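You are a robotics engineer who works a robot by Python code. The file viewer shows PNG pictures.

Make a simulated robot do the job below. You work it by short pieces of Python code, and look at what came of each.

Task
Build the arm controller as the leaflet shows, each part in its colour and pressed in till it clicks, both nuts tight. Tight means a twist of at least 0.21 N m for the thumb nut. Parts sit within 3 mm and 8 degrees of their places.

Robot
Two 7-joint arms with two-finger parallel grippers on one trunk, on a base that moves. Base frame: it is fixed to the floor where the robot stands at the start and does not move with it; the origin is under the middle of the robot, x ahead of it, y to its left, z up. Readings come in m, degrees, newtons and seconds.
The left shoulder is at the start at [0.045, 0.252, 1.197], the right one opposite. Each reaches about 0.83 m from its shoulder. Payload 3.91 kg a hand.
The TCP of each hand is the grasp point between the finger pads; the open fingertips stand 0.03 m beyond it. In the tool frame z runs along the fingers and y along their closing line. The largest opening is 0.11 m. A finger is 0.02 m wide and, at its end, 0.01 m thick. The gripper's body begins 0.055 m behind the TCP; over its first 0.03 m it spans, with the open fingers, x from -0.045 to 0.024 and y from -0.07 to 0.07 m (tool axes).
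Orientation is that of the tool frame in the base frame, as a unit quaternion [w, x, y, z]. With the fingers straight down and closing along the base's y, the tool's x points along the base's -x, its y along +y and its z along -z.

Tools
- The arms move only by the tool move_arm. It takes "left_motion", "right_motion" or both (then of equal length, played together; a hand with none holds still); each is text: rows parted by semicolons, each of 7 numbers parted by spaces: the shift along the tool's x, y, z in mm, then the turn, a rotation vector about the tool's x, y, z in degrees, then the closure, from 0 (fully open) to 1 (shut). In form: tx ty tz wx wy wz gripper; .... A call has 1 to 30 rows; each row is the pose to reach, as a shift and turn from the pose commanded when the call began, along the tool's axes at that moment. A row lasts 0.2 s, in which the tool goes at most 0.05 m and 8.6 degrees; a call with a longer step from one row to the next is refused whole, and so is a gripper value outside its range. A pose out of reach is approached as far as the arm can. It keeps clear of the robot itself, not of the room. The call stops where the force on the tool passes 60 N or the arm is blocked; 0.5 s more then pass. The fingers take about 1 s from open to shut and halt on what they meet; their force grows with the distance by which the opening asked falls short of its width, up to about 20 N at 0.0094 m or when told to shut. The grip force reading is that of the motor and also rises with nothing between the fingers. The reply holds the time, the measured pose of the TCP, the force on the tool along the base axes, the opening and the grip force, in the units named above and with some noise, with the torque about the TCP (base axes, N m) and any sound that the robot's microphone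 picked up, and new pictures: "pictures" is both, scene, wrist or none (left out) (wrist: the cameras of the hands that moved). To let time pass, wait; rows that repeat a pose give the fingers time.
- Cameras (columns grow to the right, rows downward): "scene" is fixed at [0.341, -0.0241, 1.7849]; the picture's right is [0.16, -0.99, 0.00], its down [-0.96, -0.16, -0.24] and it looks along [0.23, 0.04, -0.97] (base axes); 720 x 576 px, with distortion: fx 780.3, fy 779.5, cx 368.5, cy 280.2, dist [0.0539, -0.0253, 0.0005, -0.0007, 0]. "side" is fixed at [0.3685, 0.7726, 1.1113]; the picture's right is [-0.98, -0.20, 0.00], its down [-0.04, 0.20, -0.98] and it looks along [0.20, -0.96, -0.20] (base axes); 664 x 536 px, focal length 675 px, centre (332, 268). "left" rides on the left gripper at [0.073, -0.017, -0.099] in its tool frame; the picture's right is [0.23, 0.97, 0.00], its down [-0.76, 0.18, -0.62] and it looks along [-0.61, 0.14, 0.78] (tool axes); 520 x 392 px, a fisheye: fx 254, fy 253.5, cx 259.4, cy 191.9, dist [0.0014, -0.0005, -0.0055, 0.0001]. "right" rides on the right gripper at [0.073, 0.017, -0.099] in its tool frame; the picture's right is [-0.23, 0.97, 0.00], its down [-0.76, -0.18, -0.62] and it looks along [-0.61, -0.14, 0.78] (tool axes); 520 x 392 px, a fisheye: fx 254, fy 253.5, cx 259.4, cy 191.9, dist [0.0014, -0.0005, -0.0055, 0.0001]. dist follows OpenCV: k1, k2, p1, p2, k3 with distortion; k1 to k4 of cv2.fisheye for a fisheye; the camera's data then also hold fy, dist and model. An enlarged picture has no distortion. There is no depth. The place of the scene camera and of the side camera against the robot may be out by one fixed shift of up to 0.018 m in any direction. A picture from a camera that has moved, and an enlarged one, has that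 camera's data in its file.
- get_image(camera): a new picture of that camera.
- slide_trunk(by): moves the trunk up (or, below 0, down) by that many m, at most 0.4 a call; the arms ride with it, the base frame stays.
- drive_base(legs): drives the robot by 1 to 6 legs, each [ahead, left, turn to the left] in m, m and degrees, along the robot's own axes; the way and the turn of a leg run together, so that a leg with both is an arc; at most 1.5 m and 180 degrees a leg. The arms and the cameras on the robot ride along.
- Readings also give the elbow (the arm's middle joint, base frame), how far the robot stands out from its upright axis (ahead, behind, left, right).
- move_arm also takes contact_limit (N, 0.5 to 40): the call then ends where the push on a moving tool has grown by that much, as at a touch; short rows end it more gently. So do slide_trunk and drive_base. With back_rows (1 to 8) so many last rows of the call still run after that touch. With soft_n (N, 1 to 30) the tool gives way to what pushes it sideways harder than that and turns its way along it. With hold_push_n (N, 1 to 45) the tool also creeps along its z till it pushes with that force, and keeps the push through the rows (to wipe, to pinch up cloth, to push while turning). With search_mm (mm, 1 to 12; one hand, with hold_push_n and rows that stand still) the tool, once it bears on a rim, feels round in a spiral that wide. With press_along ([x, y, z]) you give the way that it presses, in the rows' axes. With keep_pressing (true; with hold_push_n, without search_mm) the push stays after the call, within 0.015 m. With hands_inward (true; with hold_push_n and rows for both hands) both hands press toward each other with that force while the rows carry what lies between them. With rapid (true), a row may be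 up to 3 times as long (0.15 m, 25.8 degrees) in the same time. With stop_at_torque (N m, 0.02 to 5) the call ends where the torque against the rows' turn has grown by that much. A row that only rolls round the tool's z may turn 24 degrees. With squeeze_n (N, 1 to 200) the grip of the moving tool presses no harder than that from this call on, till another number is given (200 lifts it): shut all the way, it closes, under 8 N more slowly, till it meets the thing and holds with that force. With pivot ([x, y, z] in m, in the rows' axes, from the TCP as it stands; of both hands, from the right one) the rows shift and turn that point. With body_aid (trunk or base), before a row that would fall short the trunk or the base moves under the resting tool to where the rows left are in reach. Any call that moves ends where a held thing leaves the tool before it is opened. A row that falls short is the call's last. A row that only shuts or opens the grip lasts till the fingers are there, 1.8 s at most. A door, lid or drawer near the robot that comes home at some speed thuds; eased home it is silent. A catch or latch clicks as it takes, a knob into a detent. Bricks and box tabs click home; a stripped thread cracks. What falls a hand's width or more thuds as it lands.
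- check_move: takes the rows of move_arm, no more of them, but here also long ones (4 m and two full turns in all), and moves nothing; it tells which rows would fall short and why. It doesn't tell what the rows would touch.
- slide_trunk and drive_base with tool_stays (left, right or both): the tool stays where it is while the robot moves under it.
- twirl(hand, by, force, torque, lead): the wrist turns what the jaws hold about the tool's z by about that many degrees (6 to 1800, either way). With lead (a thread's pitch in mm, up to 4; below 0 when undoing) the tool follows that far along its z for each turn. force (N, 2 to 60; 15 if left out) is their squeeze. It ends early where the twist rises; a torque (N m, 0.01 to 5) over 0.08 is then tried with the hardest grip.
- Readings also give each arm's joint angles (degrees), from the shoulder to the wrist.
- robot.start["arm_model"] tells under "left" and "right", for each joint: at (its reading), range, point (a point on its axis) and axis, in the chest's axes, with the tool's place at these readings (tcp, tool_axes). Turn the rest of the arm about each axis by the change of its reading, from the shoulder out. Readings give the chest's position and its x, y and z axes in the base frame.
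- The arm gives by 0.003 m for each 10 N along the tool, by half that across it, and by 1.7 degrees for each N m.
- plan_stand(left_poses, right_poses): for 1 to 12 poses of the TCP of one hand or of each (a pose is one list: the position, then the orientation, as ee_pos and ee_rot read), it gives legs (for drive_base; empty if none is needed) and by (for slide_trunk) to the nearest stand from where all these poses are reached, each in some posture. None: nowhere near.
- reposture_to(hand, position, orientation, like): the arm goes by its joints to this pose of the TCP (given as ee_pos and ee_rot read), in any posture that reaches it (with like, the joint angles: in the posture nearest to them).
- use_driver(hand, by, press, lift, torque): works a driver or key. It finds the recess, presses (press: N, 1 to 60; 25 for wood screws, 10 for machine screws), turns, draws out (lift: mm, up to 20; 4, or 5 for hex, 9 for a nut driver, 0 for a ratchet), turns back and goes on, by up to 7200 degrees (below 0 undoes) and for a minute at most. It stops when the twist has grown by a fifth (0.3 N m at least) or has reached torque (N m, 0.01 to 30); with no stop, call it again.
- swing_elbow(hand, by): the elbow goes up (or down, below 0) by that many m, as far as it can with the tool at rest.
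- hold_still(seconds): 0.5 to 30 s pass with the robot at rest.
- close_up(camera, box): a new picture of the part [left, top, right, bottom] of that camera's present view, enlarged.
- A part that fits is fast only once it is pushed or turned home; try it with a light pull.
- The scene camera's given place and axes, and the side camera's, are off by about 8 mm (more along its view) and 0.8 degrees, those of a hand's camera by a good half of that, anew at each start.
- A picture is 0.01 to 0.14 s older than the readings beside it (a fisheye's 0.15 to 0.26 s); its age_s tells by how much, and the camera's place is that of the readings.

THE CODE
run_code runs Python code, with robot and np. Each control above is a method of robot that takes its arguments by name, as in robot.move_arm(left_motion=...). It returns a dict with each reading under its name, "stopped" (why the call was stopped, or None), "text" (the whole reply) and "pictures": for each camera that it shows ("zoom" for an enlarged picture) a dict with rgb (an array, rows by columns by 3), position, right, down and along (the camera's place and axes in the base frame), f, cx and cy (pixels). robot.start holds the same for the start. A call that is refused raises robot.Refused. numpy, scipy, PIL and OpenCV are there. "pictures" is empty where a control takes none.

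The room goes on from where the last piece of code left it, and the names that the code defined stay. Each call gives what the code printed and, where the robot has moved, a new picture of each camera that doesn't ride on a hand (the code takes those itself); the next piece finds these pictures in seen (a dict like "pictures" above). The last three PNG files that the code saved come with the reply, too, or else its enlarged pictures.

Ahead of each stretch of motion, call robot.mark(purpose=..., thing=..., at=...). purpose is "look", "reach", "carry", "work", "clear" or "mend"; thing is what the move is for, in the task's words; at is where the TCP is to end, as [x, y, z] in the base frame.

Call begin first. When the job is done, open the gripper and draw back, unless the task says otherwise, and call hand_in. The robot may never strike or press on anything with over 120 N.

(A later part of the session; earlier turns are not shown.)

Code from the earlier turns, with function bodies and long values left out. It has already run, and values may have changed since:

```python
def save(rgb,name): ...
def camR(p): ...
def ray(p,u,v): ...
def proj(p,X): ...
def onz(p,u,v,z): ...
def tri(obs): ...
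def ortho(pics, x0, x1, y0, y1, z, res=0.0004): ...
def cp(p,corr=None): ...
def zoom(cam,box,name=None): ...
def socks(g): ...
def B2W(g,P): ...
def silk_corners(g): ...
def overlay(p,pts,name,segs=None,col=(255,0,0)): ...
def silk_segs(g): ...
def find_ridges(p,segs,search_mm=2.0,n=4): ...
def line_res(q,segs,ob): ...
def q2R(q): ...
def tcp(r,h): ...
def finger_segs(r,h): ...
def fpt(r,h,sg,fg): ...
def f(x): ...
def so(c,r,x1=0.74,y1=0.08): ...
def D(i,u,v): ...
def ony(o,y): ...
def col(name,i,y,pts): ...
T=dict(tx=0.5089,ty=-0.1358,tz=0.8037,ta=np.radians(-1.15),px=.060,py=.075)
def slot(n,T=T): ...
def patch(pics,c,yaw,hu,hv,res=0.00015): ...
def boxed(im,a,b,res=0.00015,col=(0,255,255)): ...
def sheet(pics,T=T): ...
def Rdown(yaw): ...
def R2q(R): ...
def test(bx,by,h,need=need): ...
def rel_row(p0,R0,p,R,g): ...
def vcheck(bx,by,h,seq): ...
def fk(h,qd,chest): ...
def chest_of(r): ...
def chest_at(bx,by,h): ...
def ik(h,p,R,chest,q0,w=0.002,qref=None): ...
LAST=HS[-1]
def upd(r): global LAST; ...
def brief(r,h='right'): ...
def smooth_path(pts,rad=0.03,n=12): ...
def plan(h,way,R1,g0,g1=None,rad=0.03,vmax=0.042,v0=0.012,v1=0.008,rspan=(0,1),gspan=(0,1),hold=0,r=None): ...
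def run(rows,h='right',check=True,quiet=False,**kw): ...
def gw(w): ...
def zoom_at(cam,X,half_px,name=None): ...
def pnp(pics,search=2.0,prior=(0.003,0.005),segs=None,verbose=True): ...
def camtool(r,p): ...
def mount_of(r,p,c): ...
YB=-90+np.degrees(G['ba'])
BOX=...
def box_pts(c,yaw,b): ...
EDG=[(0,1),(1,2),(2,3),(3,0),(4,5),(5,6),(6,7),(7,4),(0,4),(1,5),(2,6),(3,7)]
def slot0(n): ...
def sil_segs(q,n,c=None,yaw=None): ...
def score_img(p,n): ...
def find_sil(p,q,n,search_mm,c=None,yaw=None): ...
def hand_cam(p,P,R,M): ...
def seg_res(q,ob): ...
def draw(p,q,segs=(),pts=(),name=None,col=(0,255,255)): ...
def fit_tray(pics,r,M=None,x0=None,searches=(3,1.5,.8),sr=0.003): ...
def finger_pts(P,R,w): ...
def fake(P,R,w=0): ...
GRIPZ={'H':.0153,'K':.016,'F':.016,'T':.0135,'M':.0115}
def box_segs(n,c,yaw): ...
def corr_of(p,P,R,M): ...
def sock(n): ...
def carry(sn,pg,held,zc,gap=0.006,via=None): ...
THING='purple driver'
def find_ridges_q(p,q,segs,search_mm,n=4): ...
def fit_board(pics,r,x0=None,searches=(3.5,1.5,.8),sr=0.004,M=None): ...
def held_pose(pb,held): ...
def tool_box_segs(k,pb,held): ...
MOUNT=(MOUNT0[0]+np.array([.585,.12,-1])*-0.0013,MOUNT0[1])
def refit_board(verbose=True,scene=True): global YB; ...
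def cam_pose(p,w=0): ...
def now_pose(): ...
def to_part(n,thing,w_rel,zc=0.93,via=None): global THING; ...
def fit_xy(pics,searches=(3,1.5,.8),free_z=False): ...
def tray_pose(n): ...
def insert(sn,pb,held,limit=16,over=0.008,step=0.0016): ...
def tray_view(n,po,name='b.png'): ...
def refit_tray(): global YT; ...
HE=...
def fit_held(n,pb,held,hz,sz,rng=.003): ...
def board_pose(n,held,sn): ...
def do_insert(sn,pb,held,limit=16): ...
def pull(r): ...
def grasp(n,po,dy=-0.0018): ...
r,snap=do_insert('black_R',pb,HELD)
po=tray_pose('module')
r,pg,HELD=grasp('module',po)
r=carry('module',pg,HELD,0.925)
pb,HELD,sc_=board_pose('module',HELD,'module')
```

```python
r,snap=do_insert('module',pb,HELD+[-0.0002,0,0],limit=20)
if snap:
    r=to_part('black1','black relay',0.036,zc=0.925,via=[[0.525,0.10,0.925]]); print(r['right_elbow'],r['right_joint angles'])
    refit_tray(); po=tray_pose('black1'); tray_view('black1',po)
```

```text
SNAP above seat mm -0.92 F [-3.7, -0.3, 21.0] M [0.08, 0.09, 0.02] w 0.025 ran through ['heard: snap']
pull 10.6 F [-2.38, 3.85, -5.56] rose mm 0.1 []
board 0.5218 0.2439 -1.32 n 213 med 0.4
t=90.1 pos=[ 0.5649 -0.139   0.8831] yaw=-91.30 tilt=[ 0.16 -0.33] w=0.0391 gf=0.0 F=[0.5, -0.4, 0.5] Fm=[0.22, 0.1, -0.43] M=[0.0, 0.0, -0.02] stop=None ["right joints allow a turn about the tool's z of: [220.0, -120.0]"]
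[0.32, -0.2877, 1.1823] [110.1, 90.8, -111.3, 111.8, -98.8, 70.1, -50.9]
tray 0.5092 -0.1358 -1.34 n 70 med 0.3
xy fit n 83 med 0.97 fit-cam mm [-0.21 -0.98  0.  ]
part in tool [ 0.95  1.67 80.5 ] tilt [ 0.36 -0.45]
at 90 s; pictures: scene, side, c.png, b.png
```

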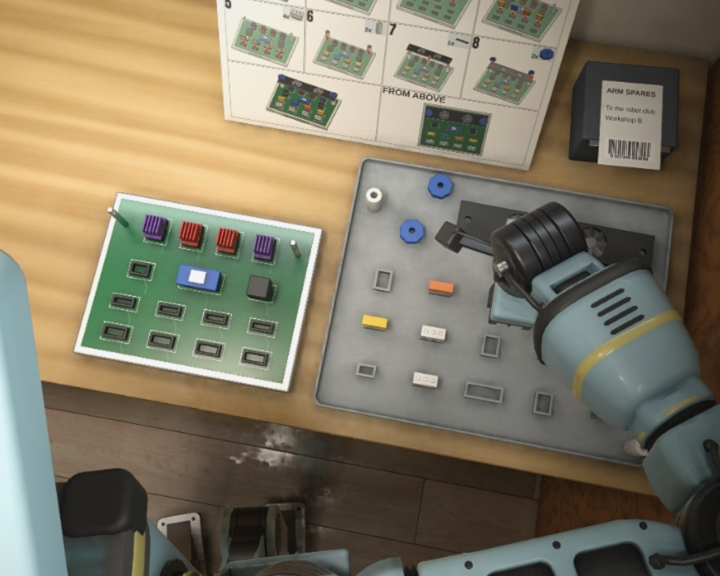

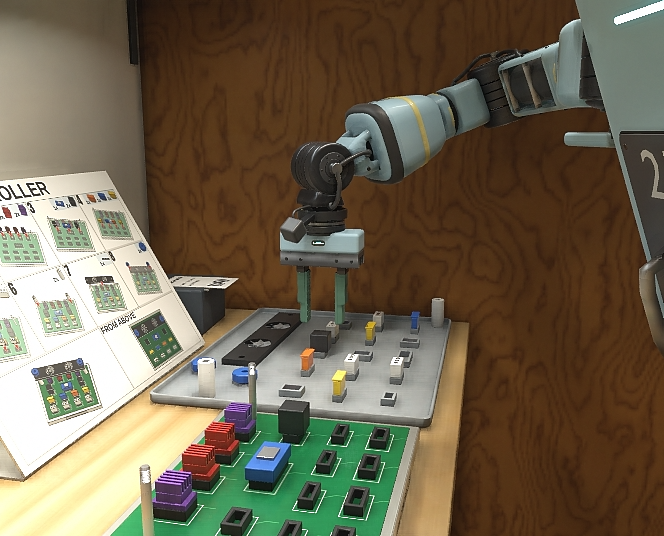

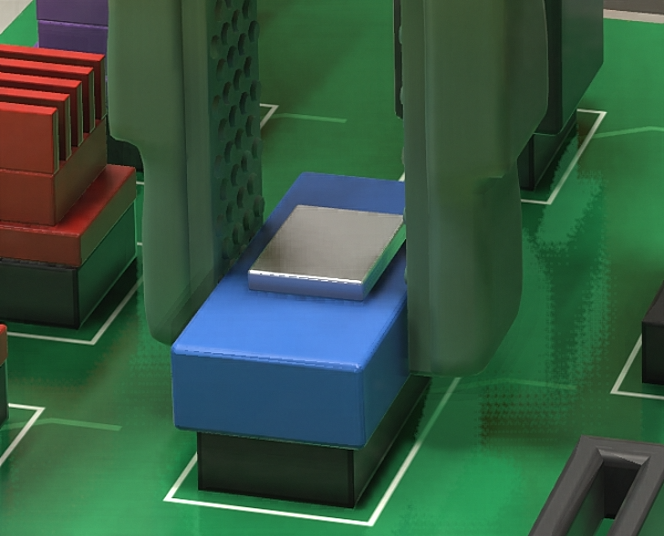

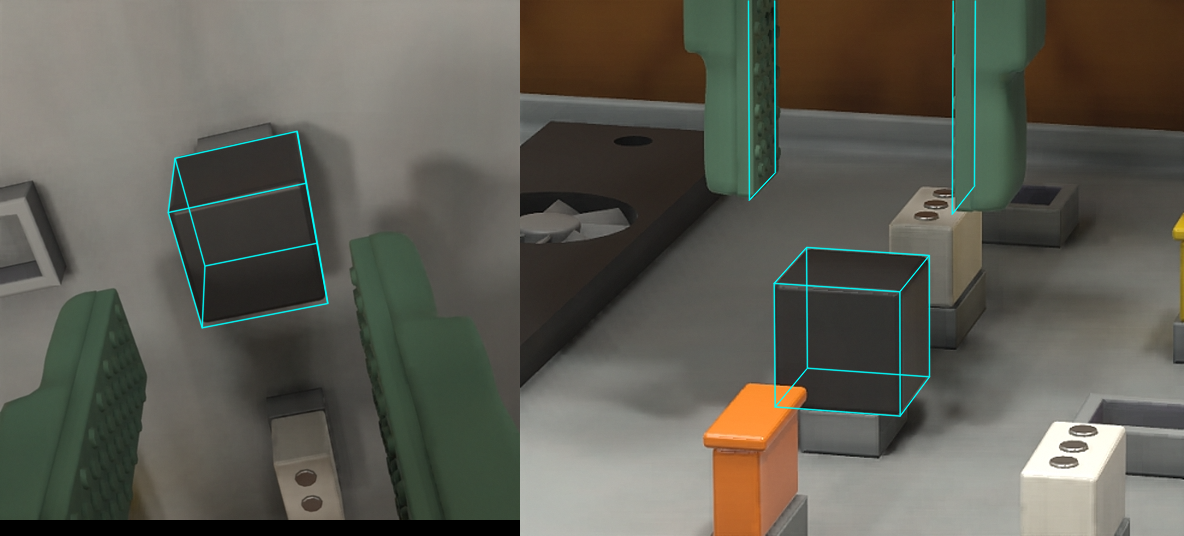

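```python
r,pg,HELD=grasp('black1',po)
assert 0.022<r['right_width']<0.028
r=carry('black_L',pg,HELD,0.935)
pb,HELD,sc_=board_pose('black1',HELD,'black_L')
```

```text
t=92.0 pos=[ 0.5707 -0.1398  0.8486] yaw=-91.30 tilt=[0. 0.] w=0.0249 gf=20.1 F=[-2.8, -0.3, 1.1] Fm=[-1.46, 0.02, 0.02] M=[0.01, 0.03, 0.01] stop=None ["right joints allow a turn about the tool's z of: [220.0, -120.0]"]
xy fit n 49 med 0.92 fit-cam mm [-0.   -0.59  0.  ]
part in tool [ 1.37 -1.03 45.77] tilt [0.05 0.04]
t=95.8 pos=[0.5331 0.3221 0.8831] yaw=-91.30 tilt=[-0.16  0.  ] w=0.0249 gf=20.3 F=[0.2, 0.1, 0.7] Fm=[0.03, 0.29, -0.7] M=[-0.01, -0.01, 0.0] stop=None ["right joints allow a turn about the tool's z of: [160.0, -180.0]"]
board fit n 66 med 0.19 true-read mm [-1.15  0.25  0.57] deg [ 0.   -0.04 -0.2 ] corr [-3.27 -1.35 -3.02  0.11  0.36 -0.23]
held shift mm -0.7 1.7 edges [0.85, -0.45, 0.85, 0.0]
foot - socket mm [-0.53  0.71 18.06] tilt [-0.2   0.06] yaw -0.08 held [ 0.7 -0.2 47.5]
at 96 s; pictures: scene, side, a.png
```

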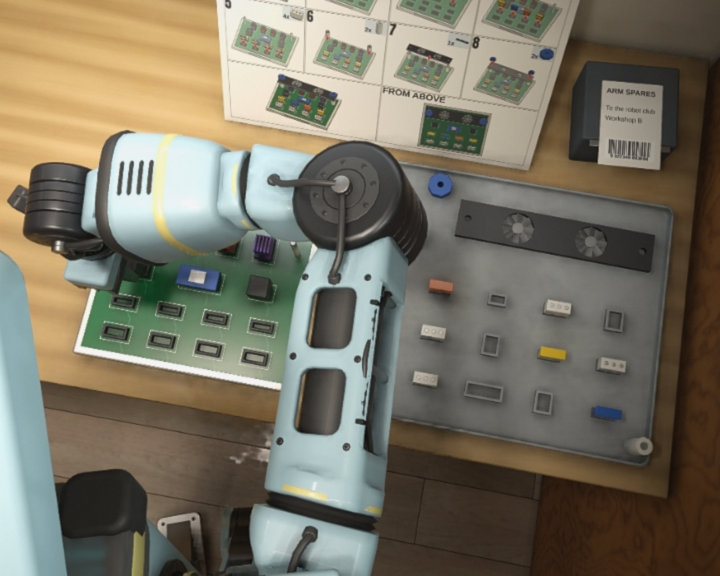

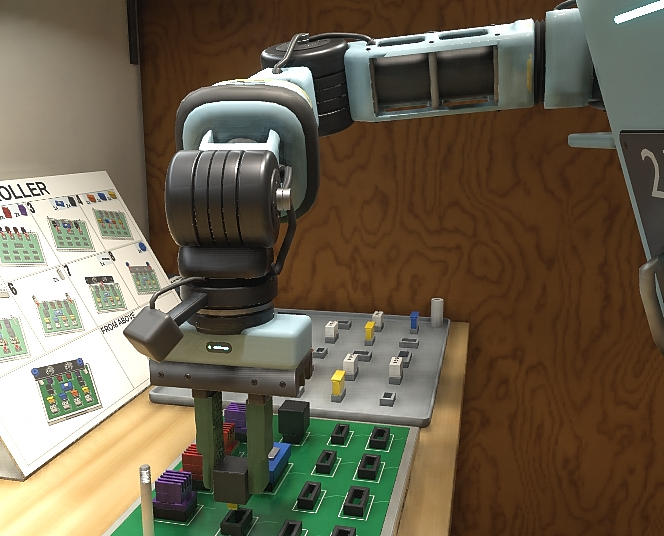

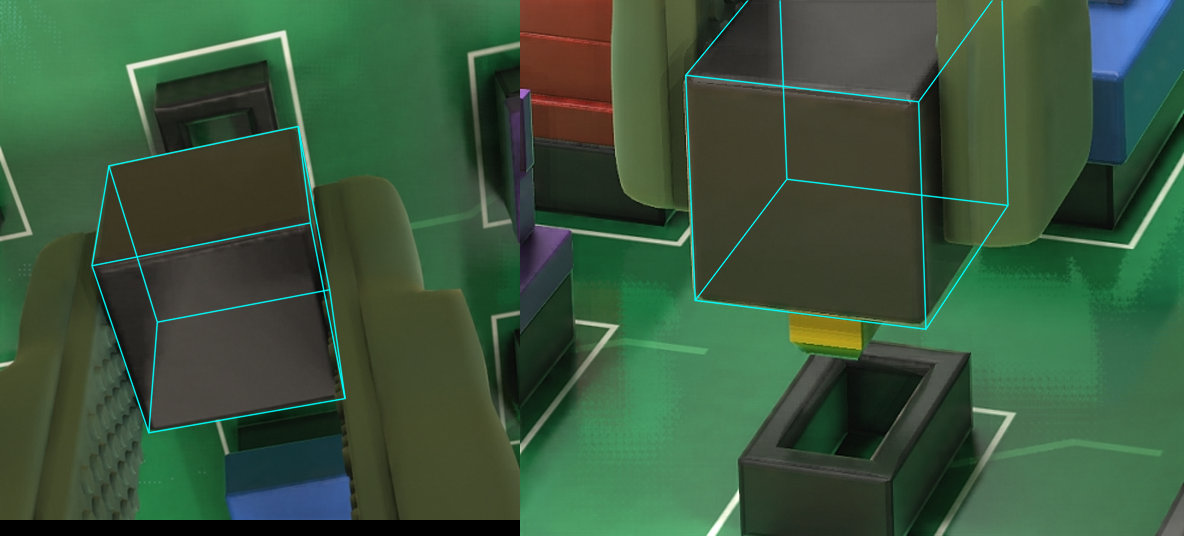

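```python
GRIPZ['F']=.0138
r,snap=do_insert('black_L',pb,HELD,limit=18)
if snap:
    r=to_part('yellow1','yellow fuse',0.036,zc=0.915); print(r['right_elbow'],r['right_joint angles'])
    refit_tray(); po=tray_pose('yellow1'); tray_view('yellow1',po)
```

```text
SNAP above seat mm 1.96 F [-2.7, 0.0, 0.0] M [-0.01, 0.06, 0.01] w 0.0249 stopped in row 12 (r ['heard: snap']
pull 2.6 F [-2.38, 2.92, -4.89] rose mm 0.0 []
board 0.5218 0.2439 -1.32 n 214 med 0.36
t=103.6 pos=[0.5121 0.012  0.8779] yaw=-91.30 tilt=[ 0.24 -0.08] w=0.0257 gf=0.3 F=[0.2, 0.3, -0.1] Fm=[0.24, -0.02, -0.35] M=[-0.03, 0.0, 0.03] stop=None ["right joints allow a turn about the tool's z of: [190.0, -160.0]"]
[0.3952, -0.2497, 1.1811] [108.4, 75.7, -115.1, 129.3, -108.3, 70.0, -16.6]
tray 0.5105 -0.1356 -1.09 n 35 med 0.33
xy fit n 25 med 0.64 fit-cam mm [ 0.33 -0.46  0.  ]
part in tool [ 0.53  0.1  74.33] tilt [ 0.37 -0.09]
at 104 s; pictures: scene, side, c.png, b.png
```

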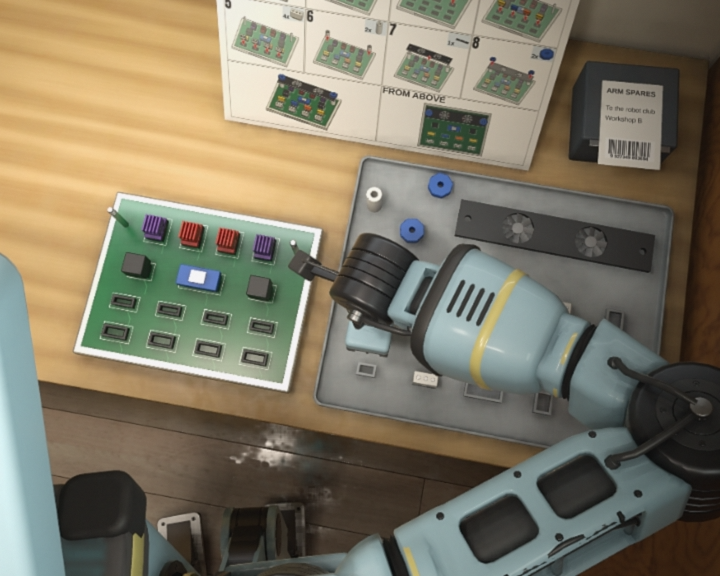

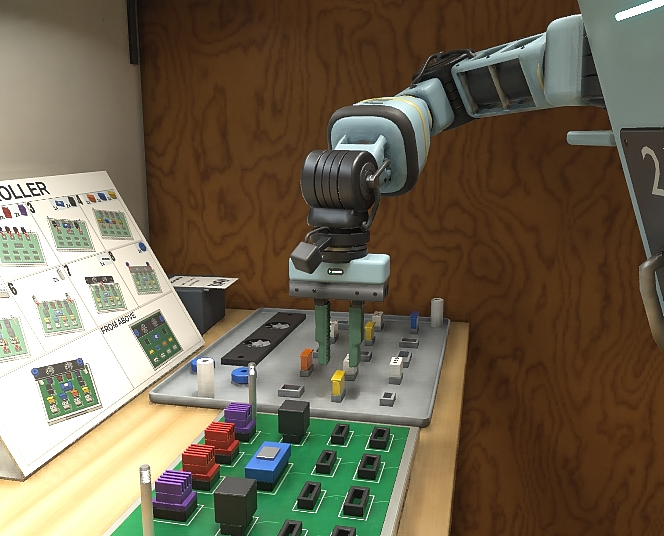

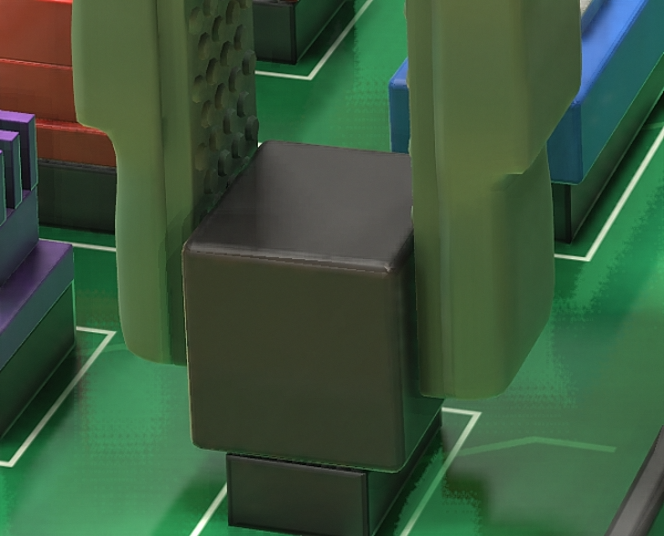

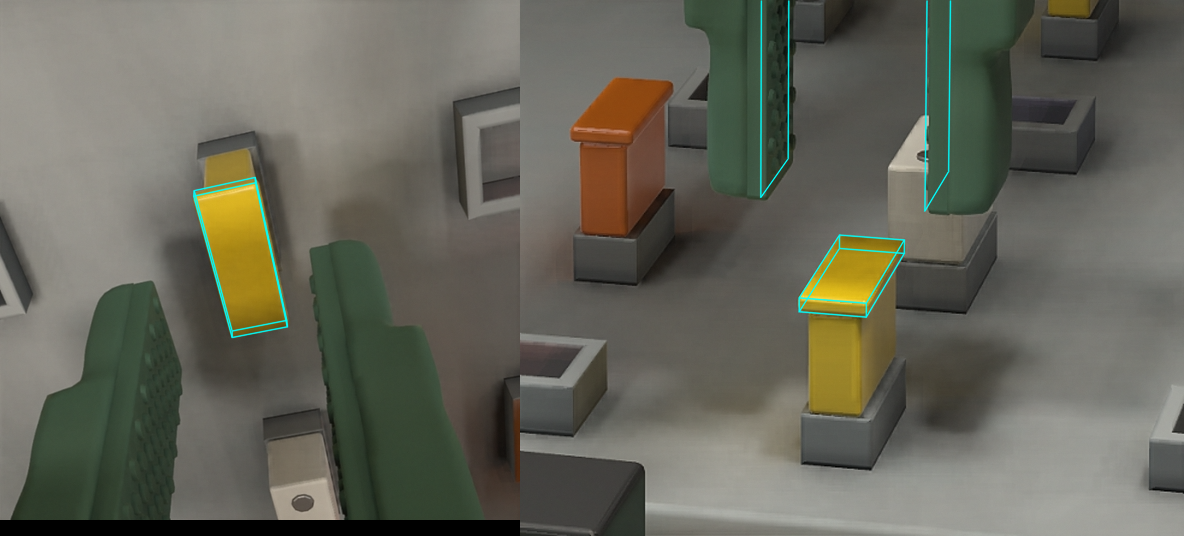

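```python
hz=zoom('right',[195,80,335,220]); q=hand_cam(hz,*po,MOUNT)
print('body near edge',(onz(q,228,152,T['tz']+.0092)-slot0('yellow1'))*1000)
BOX['F']=[(.0113,.0308,.0273,.0297)]
FB=(.0086,.028,.0092,.0273)
_tbs=tool_box_segs
def tool_box_segs(k,pb,held):
    out=[]
    for b in BOX[k]+([FB] if k=='F' else []):
        V=box_pts(np.zeros(3),0,b); V=pb[0]+(held+V@Rdown(-90))@pb[1].T
        out+=[(V[i],V[j]) for i,j in EDG]
    return out
yb=float((onz(q,228,152,T['tz']+.0092)-slot0('yellow1'))[1]); HE['F'][0]=(yb,.0094,.003,-1); FB=(.0086,2*yb,.0092,.0273)
r,pg,HELD=grasp('yellow1',po)
zoom_at('side',slot('yellow1')-[0,0,.005],40,'b.png')
assert 0.007<r['right_width']<0.013
r=carry('yellow_R',pg,HELD,0.915)
pb,HELD,sc_=board_pose('yellow1',HELD,'yellow_R')
```

```text
body near edge [ 0.6781 14.1133  9.2   ]
t=105.2 pos=[0.5135 0.0129 0.8448] yaw=-91.30 tilt=[ 0.16 -0.16] w=0.0113 gf=20.1 F=[-0.8, 0.2, -0.4] Fm=[0.21, 0.18, -0.06] M=[-0.01, 0.02, -0.02] stop=None ["right joints allow a turn about the tool's z of: [190.0, -160.0]"]
xy fit n 3 med 0.0 fit-cam mm [0. 0. 0.]
part in tool [ 0.21  0.55 40.31] tilt [ 0.27 -0.2 ]
t=107.5 pos=[0.4852 0.1496 0.8799] yaw=-91.30 tilt=[0.   0.32] w=0.0113 gf=20.7 F=[-0.6, -0.5, -0.6] Fm=[-0.12, 0.31, 0.0] M=[-0.03, -0.01, 0.02] stop=None ["right joints allow a turn about the tool's z of: [170.0, -190.0]"]
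board fit n 112 med 0.22 true-read mm [-0.12 -0.44  0.73] deg [-0.19  0.01 -0.03] corr [-2.33 -1.35 -2.9  -0.08  0.47 -0.36]
held shift mm -0.9 1.9 edges [0.56, 0.77, 0.95, 0.97]
foot - socket mm [ 0.85 -4.5  19.28] tilt [-0.06  0.22] yaw 0.06 held [-0.7 -0.2 42.2]
at 108 s; pictures: scene, side, b.png, a.png
```

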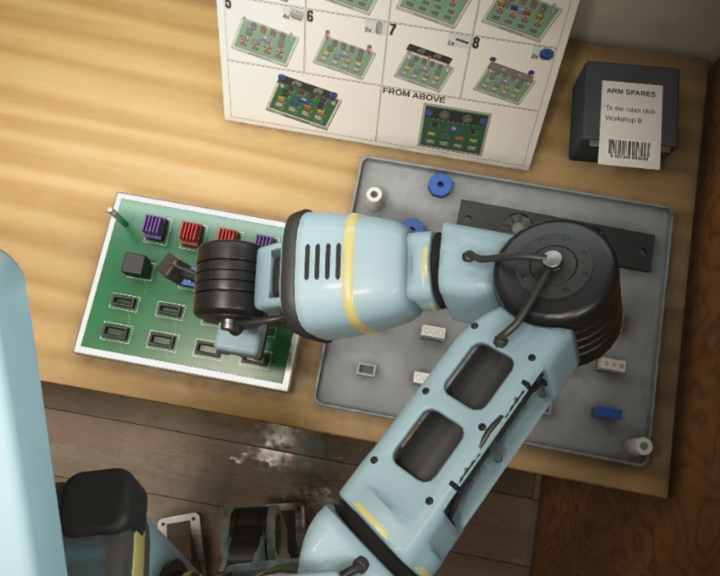

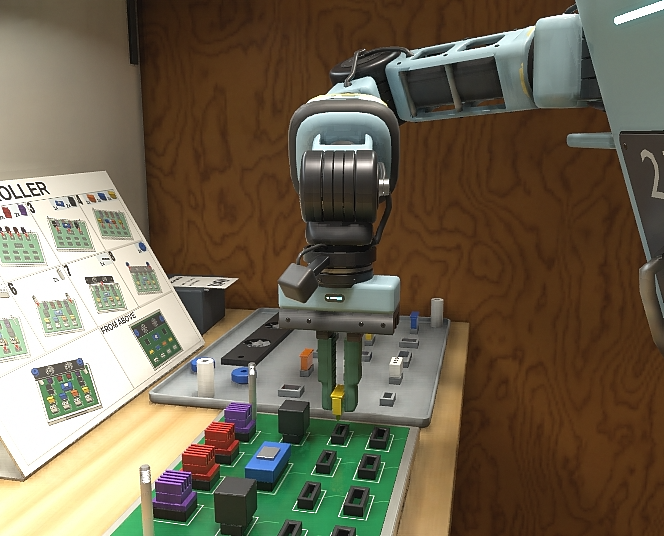

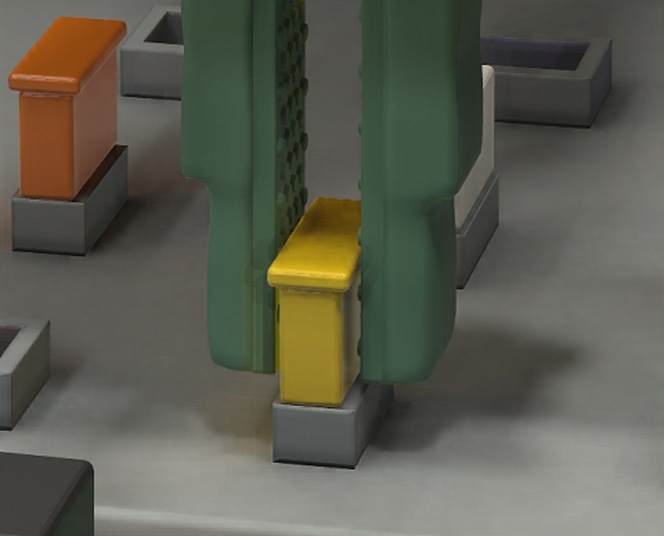

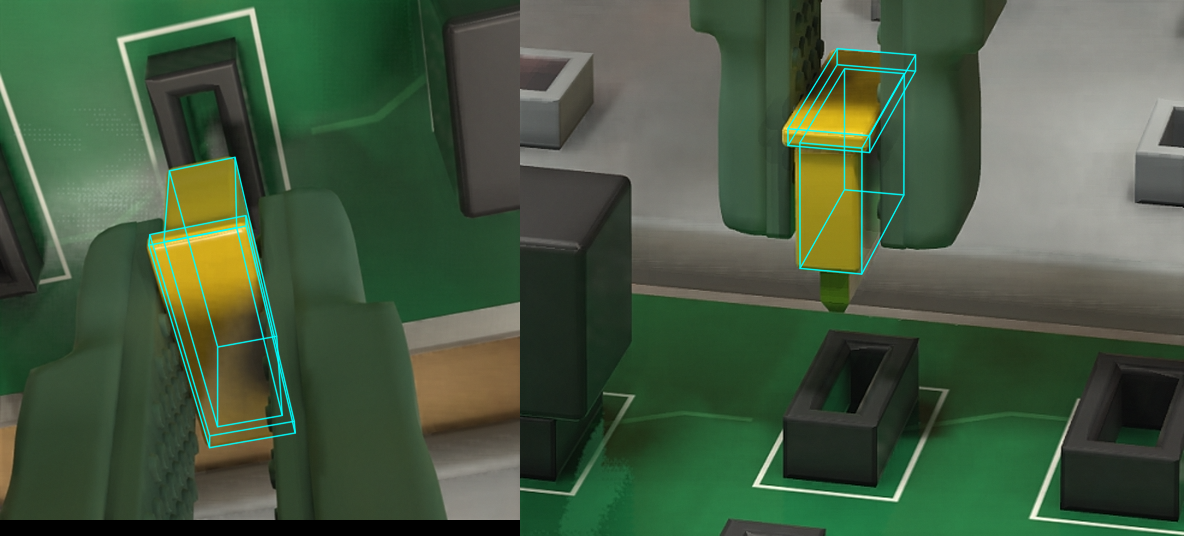

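```python
def lower(sn,pb,held,h=0.0115):
    Rb=Rdown(YB); des=sock(sn)-Rb@held+[0,0,h]; mid=(pb[0]+des)/2; mid[:2]=des[:2]
    rows=[rel_row(*pb,mid,Rb,1.0)]+[rel_row(*pb,des,Rb,1.0)]*3
    return run(rows,check=False,quiet=True)
r=lower('yellow_R',pb,HELD)
pb,HELD,sc_=board_pose('yellow1',HELD,'yellow_R')
```

```text
board fit n 112 med 0.29 true-read mm [-0.27  0.61  1.31] deg [-0.12  0.    0.08] corr [-2.88 -1.61 -3.95 -0.02  0.53 -0.45]
held shift mm 0.4 -0.5 edges [0.87, 0.93, 0.96, 0.94]
foot - socket mm [ 0.68  2.39 11.26] tilt [-0.09  0.13] yaw -0.28 held [-0.3 -0.2 41.7]
at 108 s; pictures: scene, side, a.png
```

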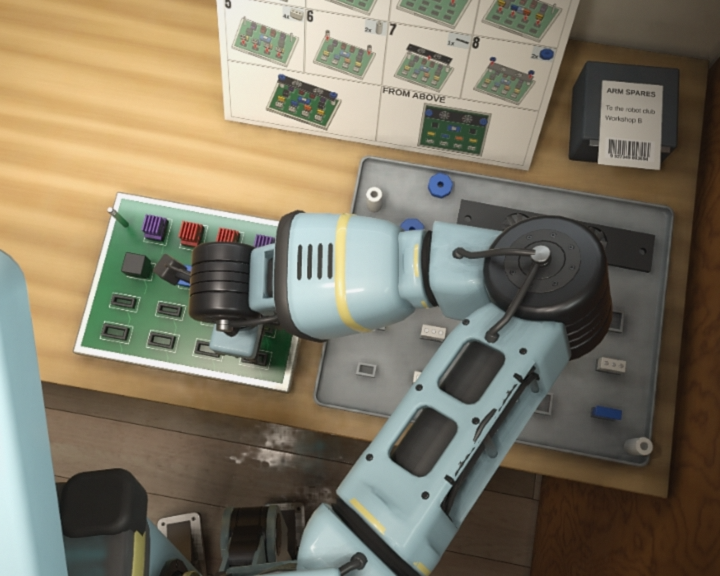

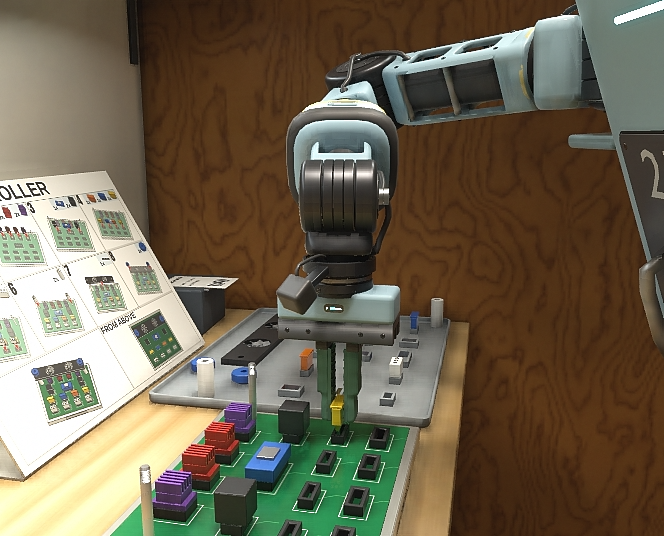

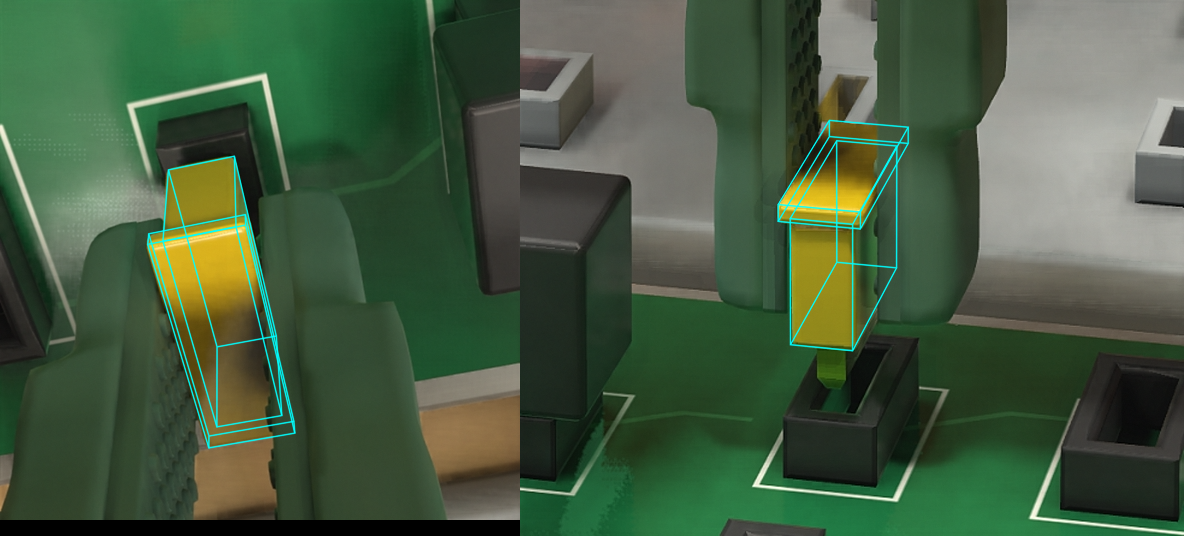

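```python
def insert(sn,pb,held,limit=16,over=0.010,step=0.0016):
    Rb=Rdown(YB); seat=sock(sn)-Rb@held; z0=pb[0][2]-seat[2]
    zs=list(np.linspace(z0,0.0105,max(2,int(np.ceil((z0-0.0105)/0.004))+1))[1:])+[0.0095]+list(np.arange(0.0075,0.001,-0.0022))+list(np.arange(0.001,-over-1e-6,-step))
    rows=[rel_row(*pb,seat+[0,0,z],Rb,1.0) for z in zs]
    robot.mark(purpose='work',thing=THING,at=list(map(float,seat)))
    z_before=LAST['right_ee_pos'][2]
    r=run(rows,check=False,contact_limit=limit,quiet=True); snap='snap' in r['text']
    print('SNAP' if snap else 'NO SNAP','above seat mm',round((z0-(z_before-r['right_ee_pos'][2]))*1000,2),'F',r['right_wrist_force'],'M',r['right_moment'],'w',r['right_width'],(r['stopped'] or 'ran through')[:20],[l for l in r['text'].split('\n') if 'heard' in l])
    return r,snap
r,snap=do_insert('yellow_R',pb,HELD,limit=16)
```

```text
SNAP above seat mm -0.74 F [-0.2, 0.1, 0.8] M [0.02, 0.0, -0.01] w 0.0113 stopped in row 12 (r ['heard: snap']
pull 2.9 F [0.27, 0.12, -7.52] rose mm 0.5 []
board 0.5218 0.2439 -1.32 n 208 med 0.36
at 112 s; pictures: scene, side, c.png
```

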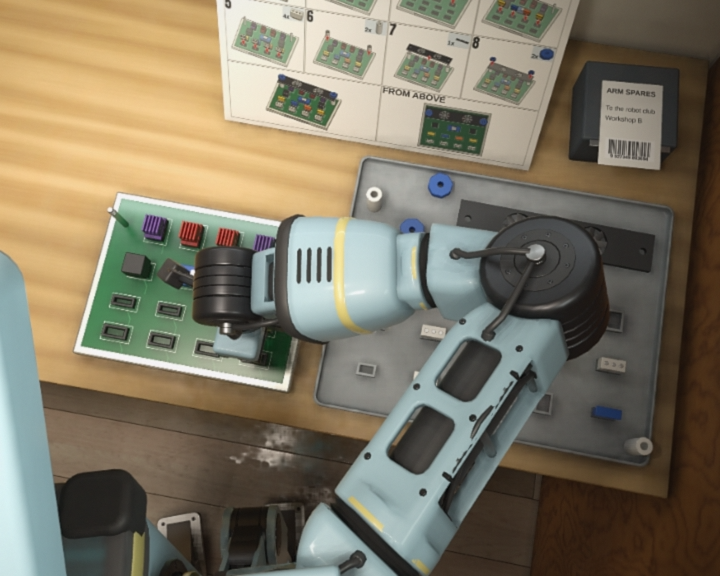

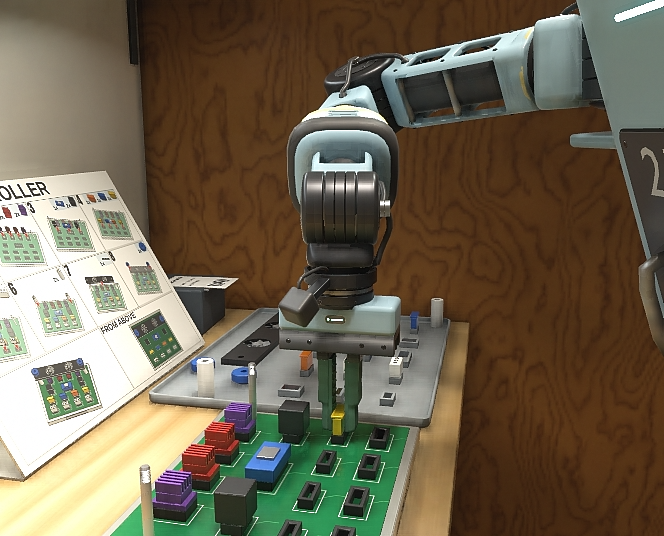

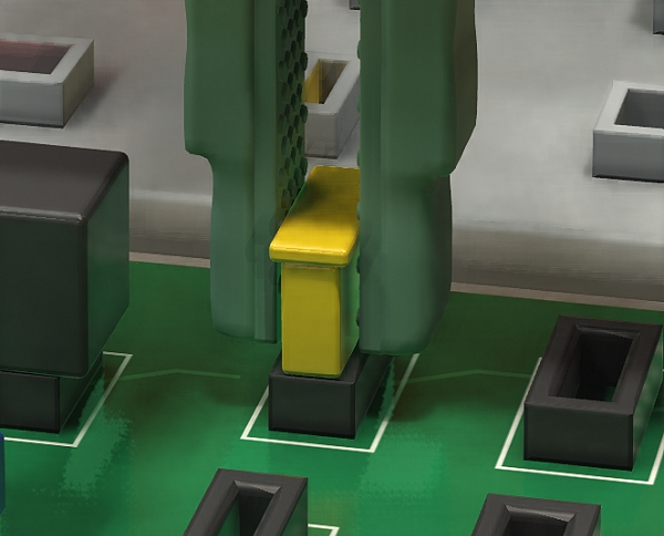

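```python
def pull(r):
    d=2.0+max(0,r['right_wrist_force'][2])*0.38
    r2=run([f"0 0 {-d:.2f} 0 0 0 1"]*3,check=False,quiet=True)
    print('pull',round(d,1),'F',r2['right_mean force'],'rose mm',round((r2['right_ee_pos'][2]-r['right_ee_pos'][2])*1000,2),[l for l in r2['text'].split('\n') if 'heard' in l]); return r2
r=to_part('orange','orange fuse',0.021,zc=0.915); print(r['right_elbow'],r['right_joint angles'])
refit_tray(); po=tray_pose('orange'); tray_view('orange',po)
```

```text
t=115.5 pos=[ 0.5717 -0.065   0.8776] yaw=-90.97 tilt=[-0.32  0.  ] w=0.0251 gf=0.0 F=[0.2, -0.2, 0.6] Fm=[-0.06, -0.09, -0.26] M=[0.03, 0.02, 0.01] stop=None ["right joints allow a turn about the tool's z of: [210.0, -130.0]"]
[0.3707, -0.2685, 1.1836] [115.2, 81.1, -118.6, 115.2, -99.7, 68.5, -38.1]
tray 0.5105 -0.1357 -1.06 n 48 med 0.16
xy fit n 35 med 0.4 fit-cam mm [0.7  0.13 0.  ]
part in tool [ 1.83  0.41 74.42] tilt [-0.35  0.03]
at 116 s; pictures: scene, side, b.png
```

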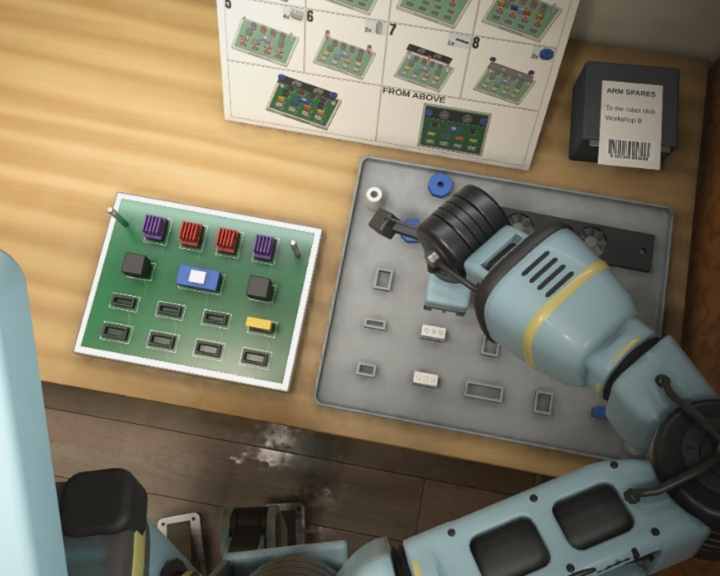

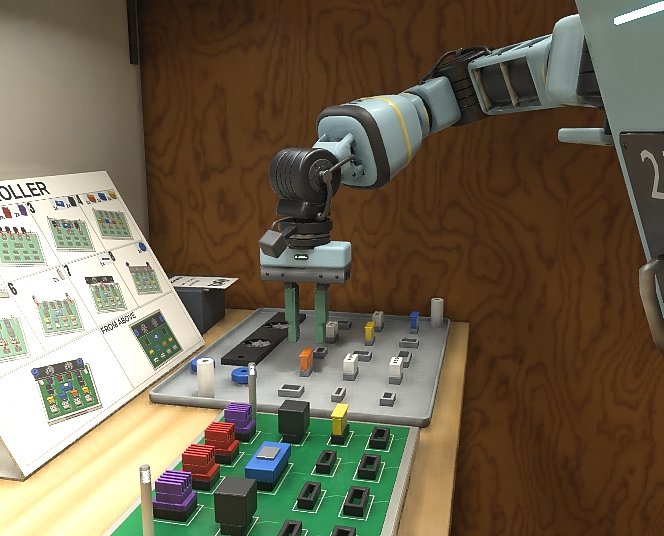

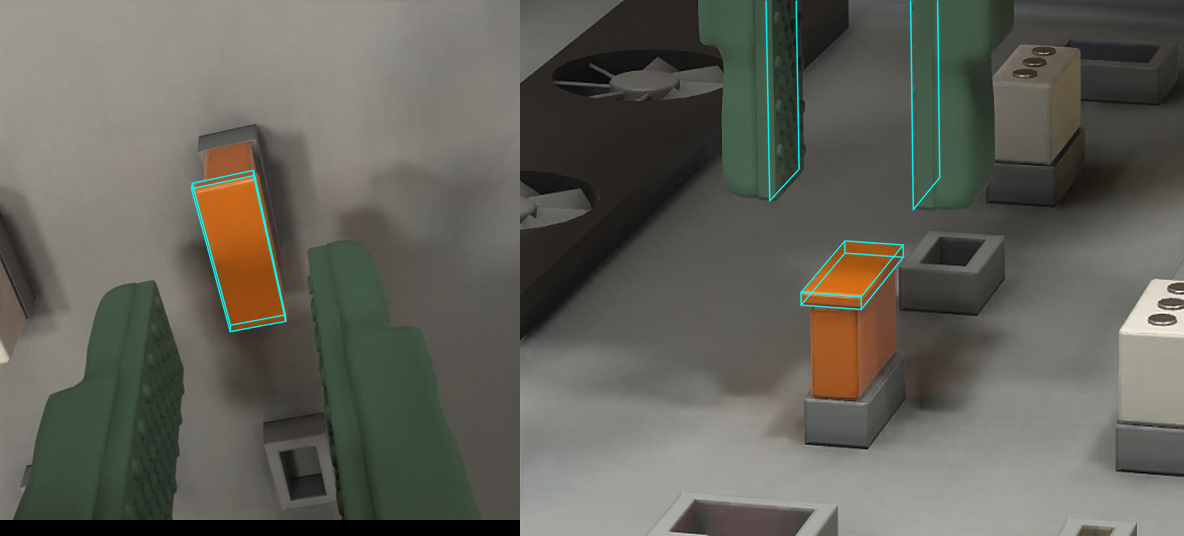

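```python
def carry(sn,pg,held,zc,gap=0.007,via=None):
    Rb=Rdown(YB); des=sock(sn)+[0,0,.009+gap]-Rb@held; P=pg[0]
    robot.mark(purpose='carry',thing=THING,at=list(map(float,sock(sn)-Rb@held)))
    way=[[P[0],P[1],zc]]+(via or [])+[[des[0],des[1],zc],des]
    rows=plan('right',way,Rb,1.0,rad=[zc-P[2]-0.016]+[0.05]*len(via or [])+[0.022],vmax=0.04,v0=0.006,v1=0.004,rspan=(.3,.8),hold=3,r=fake(*pg))
    return run(rows)
r,pg,HELD=grasp('orange',po)
assert 0.009<r['right_width']<0.013
r=carry('orange',pg,HELD,0.922)
pb,HELD,sc_=board_pose('orange',HELD,'orange')
```

```text
t=117.2 pos=[ 0.5695 -0.063   0.8473] yaw=-90.97 tilt=[ 0.08 -0.08] w=0.0112 gf=19.8 F=[0.1, 0.6, 0.1] Fm=[-0.59, 0.4, -0.15] M=[-0.04, 0.03, 0.02] stop=None ["right joints allow a turn about the tool's z of: [210.0, -130.0]"]
xy fit n 27 med 0.52 fit-cam mm [-0.58 -0.62  0.  ]
part in tool [ 1.13  1.14 42.41] tilt [ 0.13 -0.09]
t=120.5 pos=[0.4872 0.2131 0.8797] yaw=-91.62 tilt=[-0.08 -0.08] w=0.0112 gf=20.2 F=[0.1, 0.8, 1.5] Fm=[0.33, -0.22, -0.11] M=[0.01, 0.0, 0.0] stop=None ["right joints allow a turn about the tool's z of: [160.0, -190.0]"]
board fit n 107 med 0.35 true-read mm [-1.01 -1.26  0.15] deg [-0.07 -0.36 -0.04] corr [-3.55 -0.45 -1.79  0.13  0.72 -0.15]
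held shift mm -0.8 1.1 edges [0.7, 0.45, 0.93, 0.97]
foot - socket mm [ 0.71 -0.77 16.54] tilt [ 0.4  -0.12] yaw -0.34 held [ 0.3 -0.2 43.5]
at 121 s; pictures: scene, side, a.png
```

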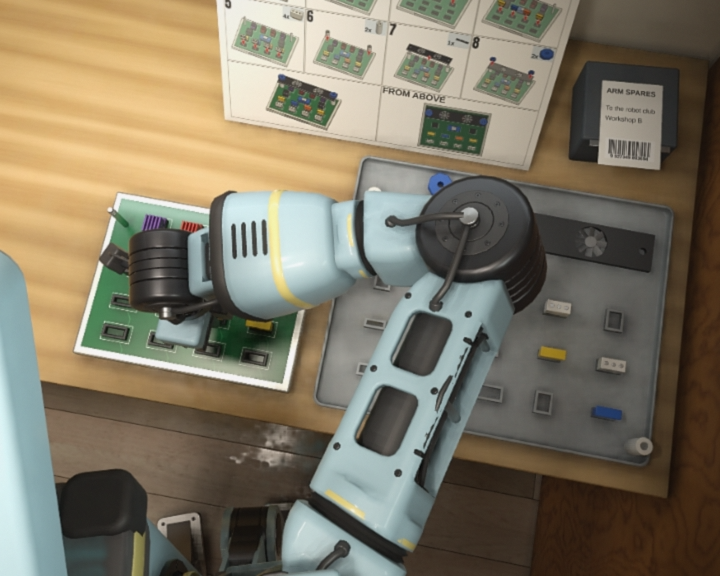

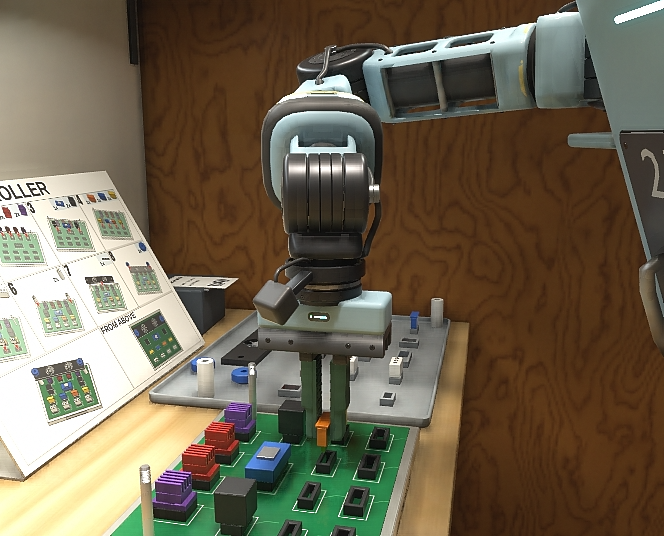

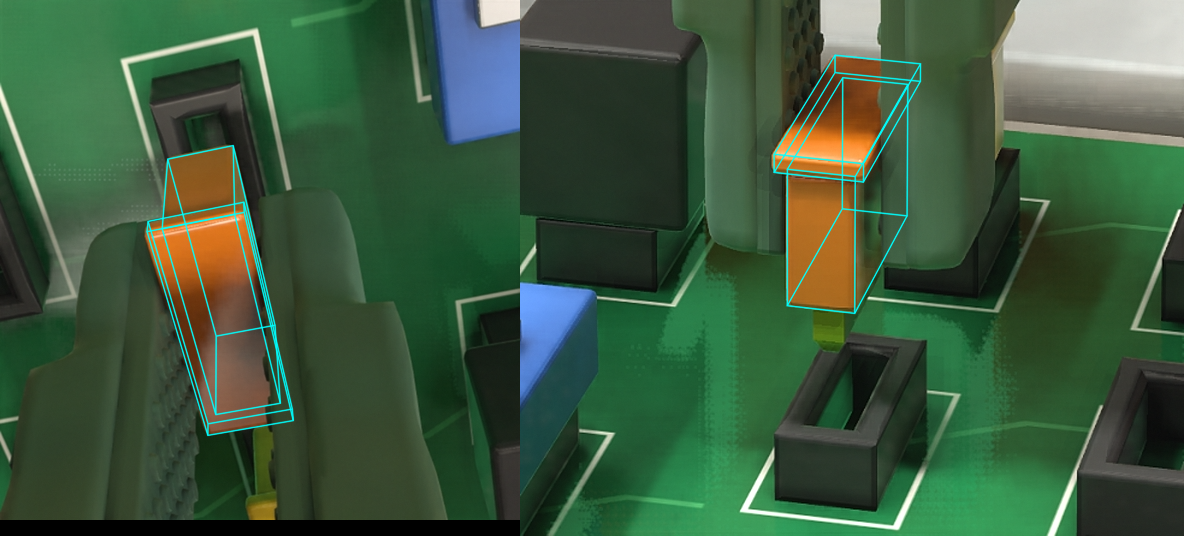

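```python
r,snap=do_insert('orange',pb,HELD,limit=16)
if snap:
    r=to_part('bluefuse','blue fuse',0.021,zc=0.915); print(r['right_elbow'],r['right_joint angles'])
    refit_tray(); po=tray_pose('bluefuse'); tray_view('bluefuse',po)
```

```text
SNAP above seat mm -1.06 F [-2.0, -0.6, -0.3] M [-0.03, 0.08, 0.01] w 0.0111 stopped in row 13 (r ['heard: snap']
pull 2.0 F [-2.68, -0.06, -2.67] rose mm 0.0 []
board 0.5218 0.2439 -1.31 n 165 med 0.37
t=129.1 pos=[ 0.445  -0.2849  0.8708] yaw=-91.13 tilt=[0.16 0.16] w=0.0251 gf=0.1 F=[-0.9, -0.3, 0.9] Fm=[0.07, -0.09, -0.16] M=[-0.01, -0.01, 0.01] stop=None ["right joints allow a turn about the tool's z of: [270.0, -90.0]"]
[0.1564, -0.3046, 1.1711] [115.4, 119.0, -117.5, 110.4, -100.7, 69.8, -79.8]
tray 0.5104 -0.1359 -1.17 n 113 med 0.45
xy fit n 38 med 1.22 fit-cam mm [ 0.69 -0.94  0.  ]
part in tool [-0.06  0.13 66.4 ] tilt [0.24 0.29]
at 129 s; pictures: scene, side, c.png, b.png
```

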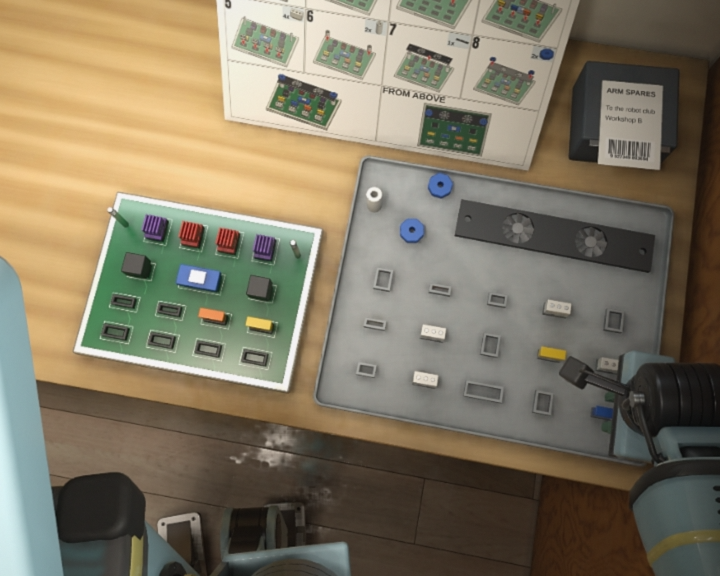

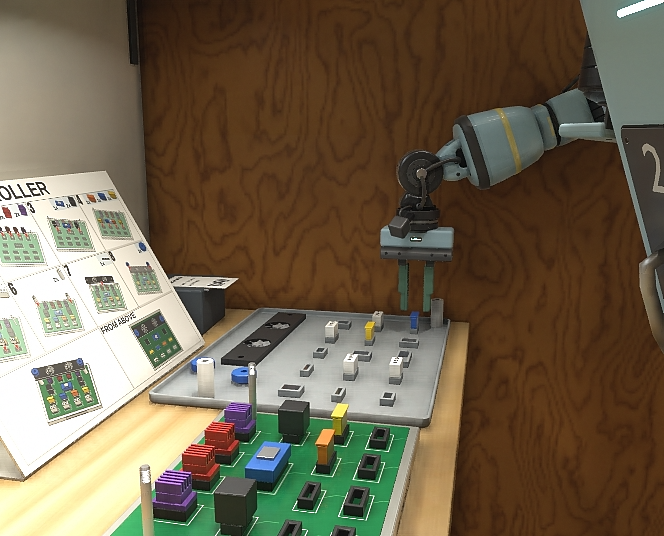

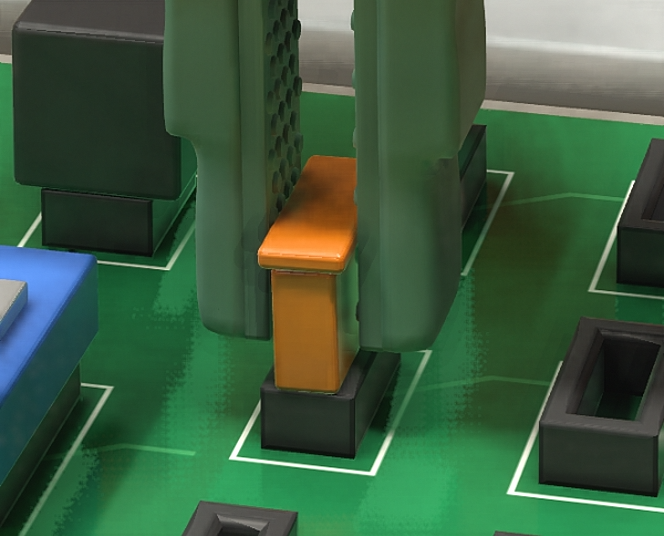

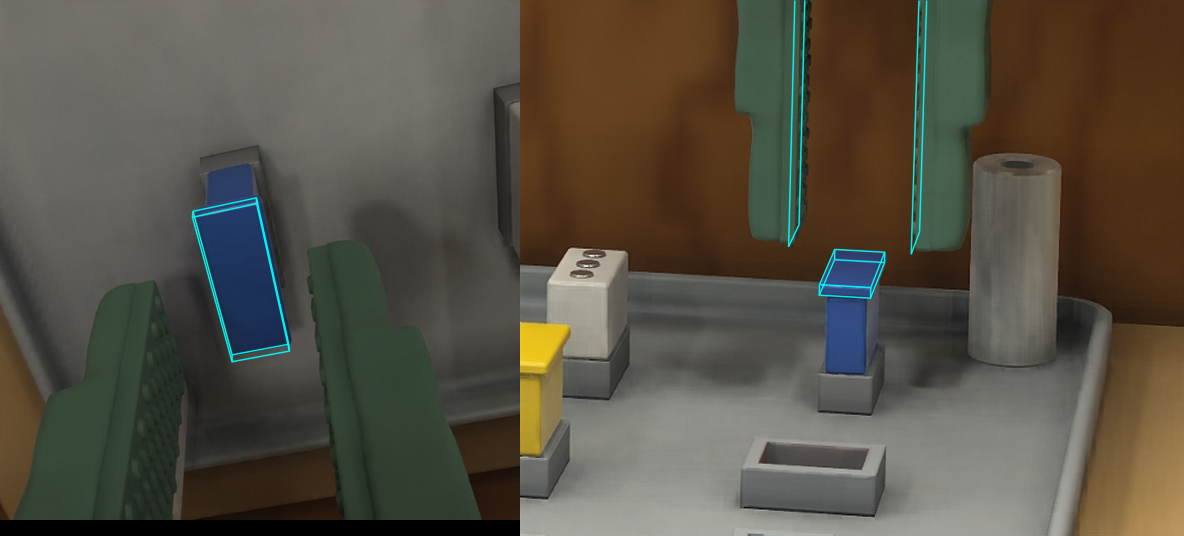

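```python
r,pg,HELD=grasp('bluefuse',po)
assert 0.009<r['right_width']<0.013
r=carry('blue',pg,HELD,0.922)
pb,HELD,sc_=board_pose('bluefuse',HELD,'blue')
```

```text
t=130.7 pos=[ 0.4463 -0.2852  0.8489] yaw=-91.13 tilt=[0.   0.32] w=0.0112 gf=19.8 F=[-0.1, 0.2, 1.1] Fm=[0.22, 0.09, 0.89] M=[0.02, 0.01, 0.02] stop=None ["right joints allow a turn about the tool's z of: [270.0, -90.0]"]
xy fit n 27 med 0.72 fit-cam mm [ 1.18 -0.09  0.  ]
part in tool [-0.99  0.12 46.06] tilt [0.08 0.27]
t=135.4 pos=[0.4862 0.2742 0.8789] yaw=-91.21 tilt=[-0.16  0.  ] w=0.0112 gf=20.3 F=[0.8, -0.5, -0.5] Fm=[0.32, 0.43, -0.29] M=[0.03, -0.02, 0.0] stop=None ["right joints allow a turn about the tool's z of: [160.0, -190.0]"]
board fit n 78 med 0.26 true-read mm [ 0.08 -1.04  0.2 ] deg [ 0.27  0.48 -0.12] corr [-0.87 -0.54 -2.15  0.24 -0.03 -0.65]
held shift mm 0.4 -0.0 edges [0.9, 0.75, 0.35, 0.98]
foot - socket mm [-0.92 -0.28 13.06] tilt [-0.64  0.17] yaw 0.08 held [-0.6 -0.2 46.1]
at 135 s; pictures: scene, side, a.png
```

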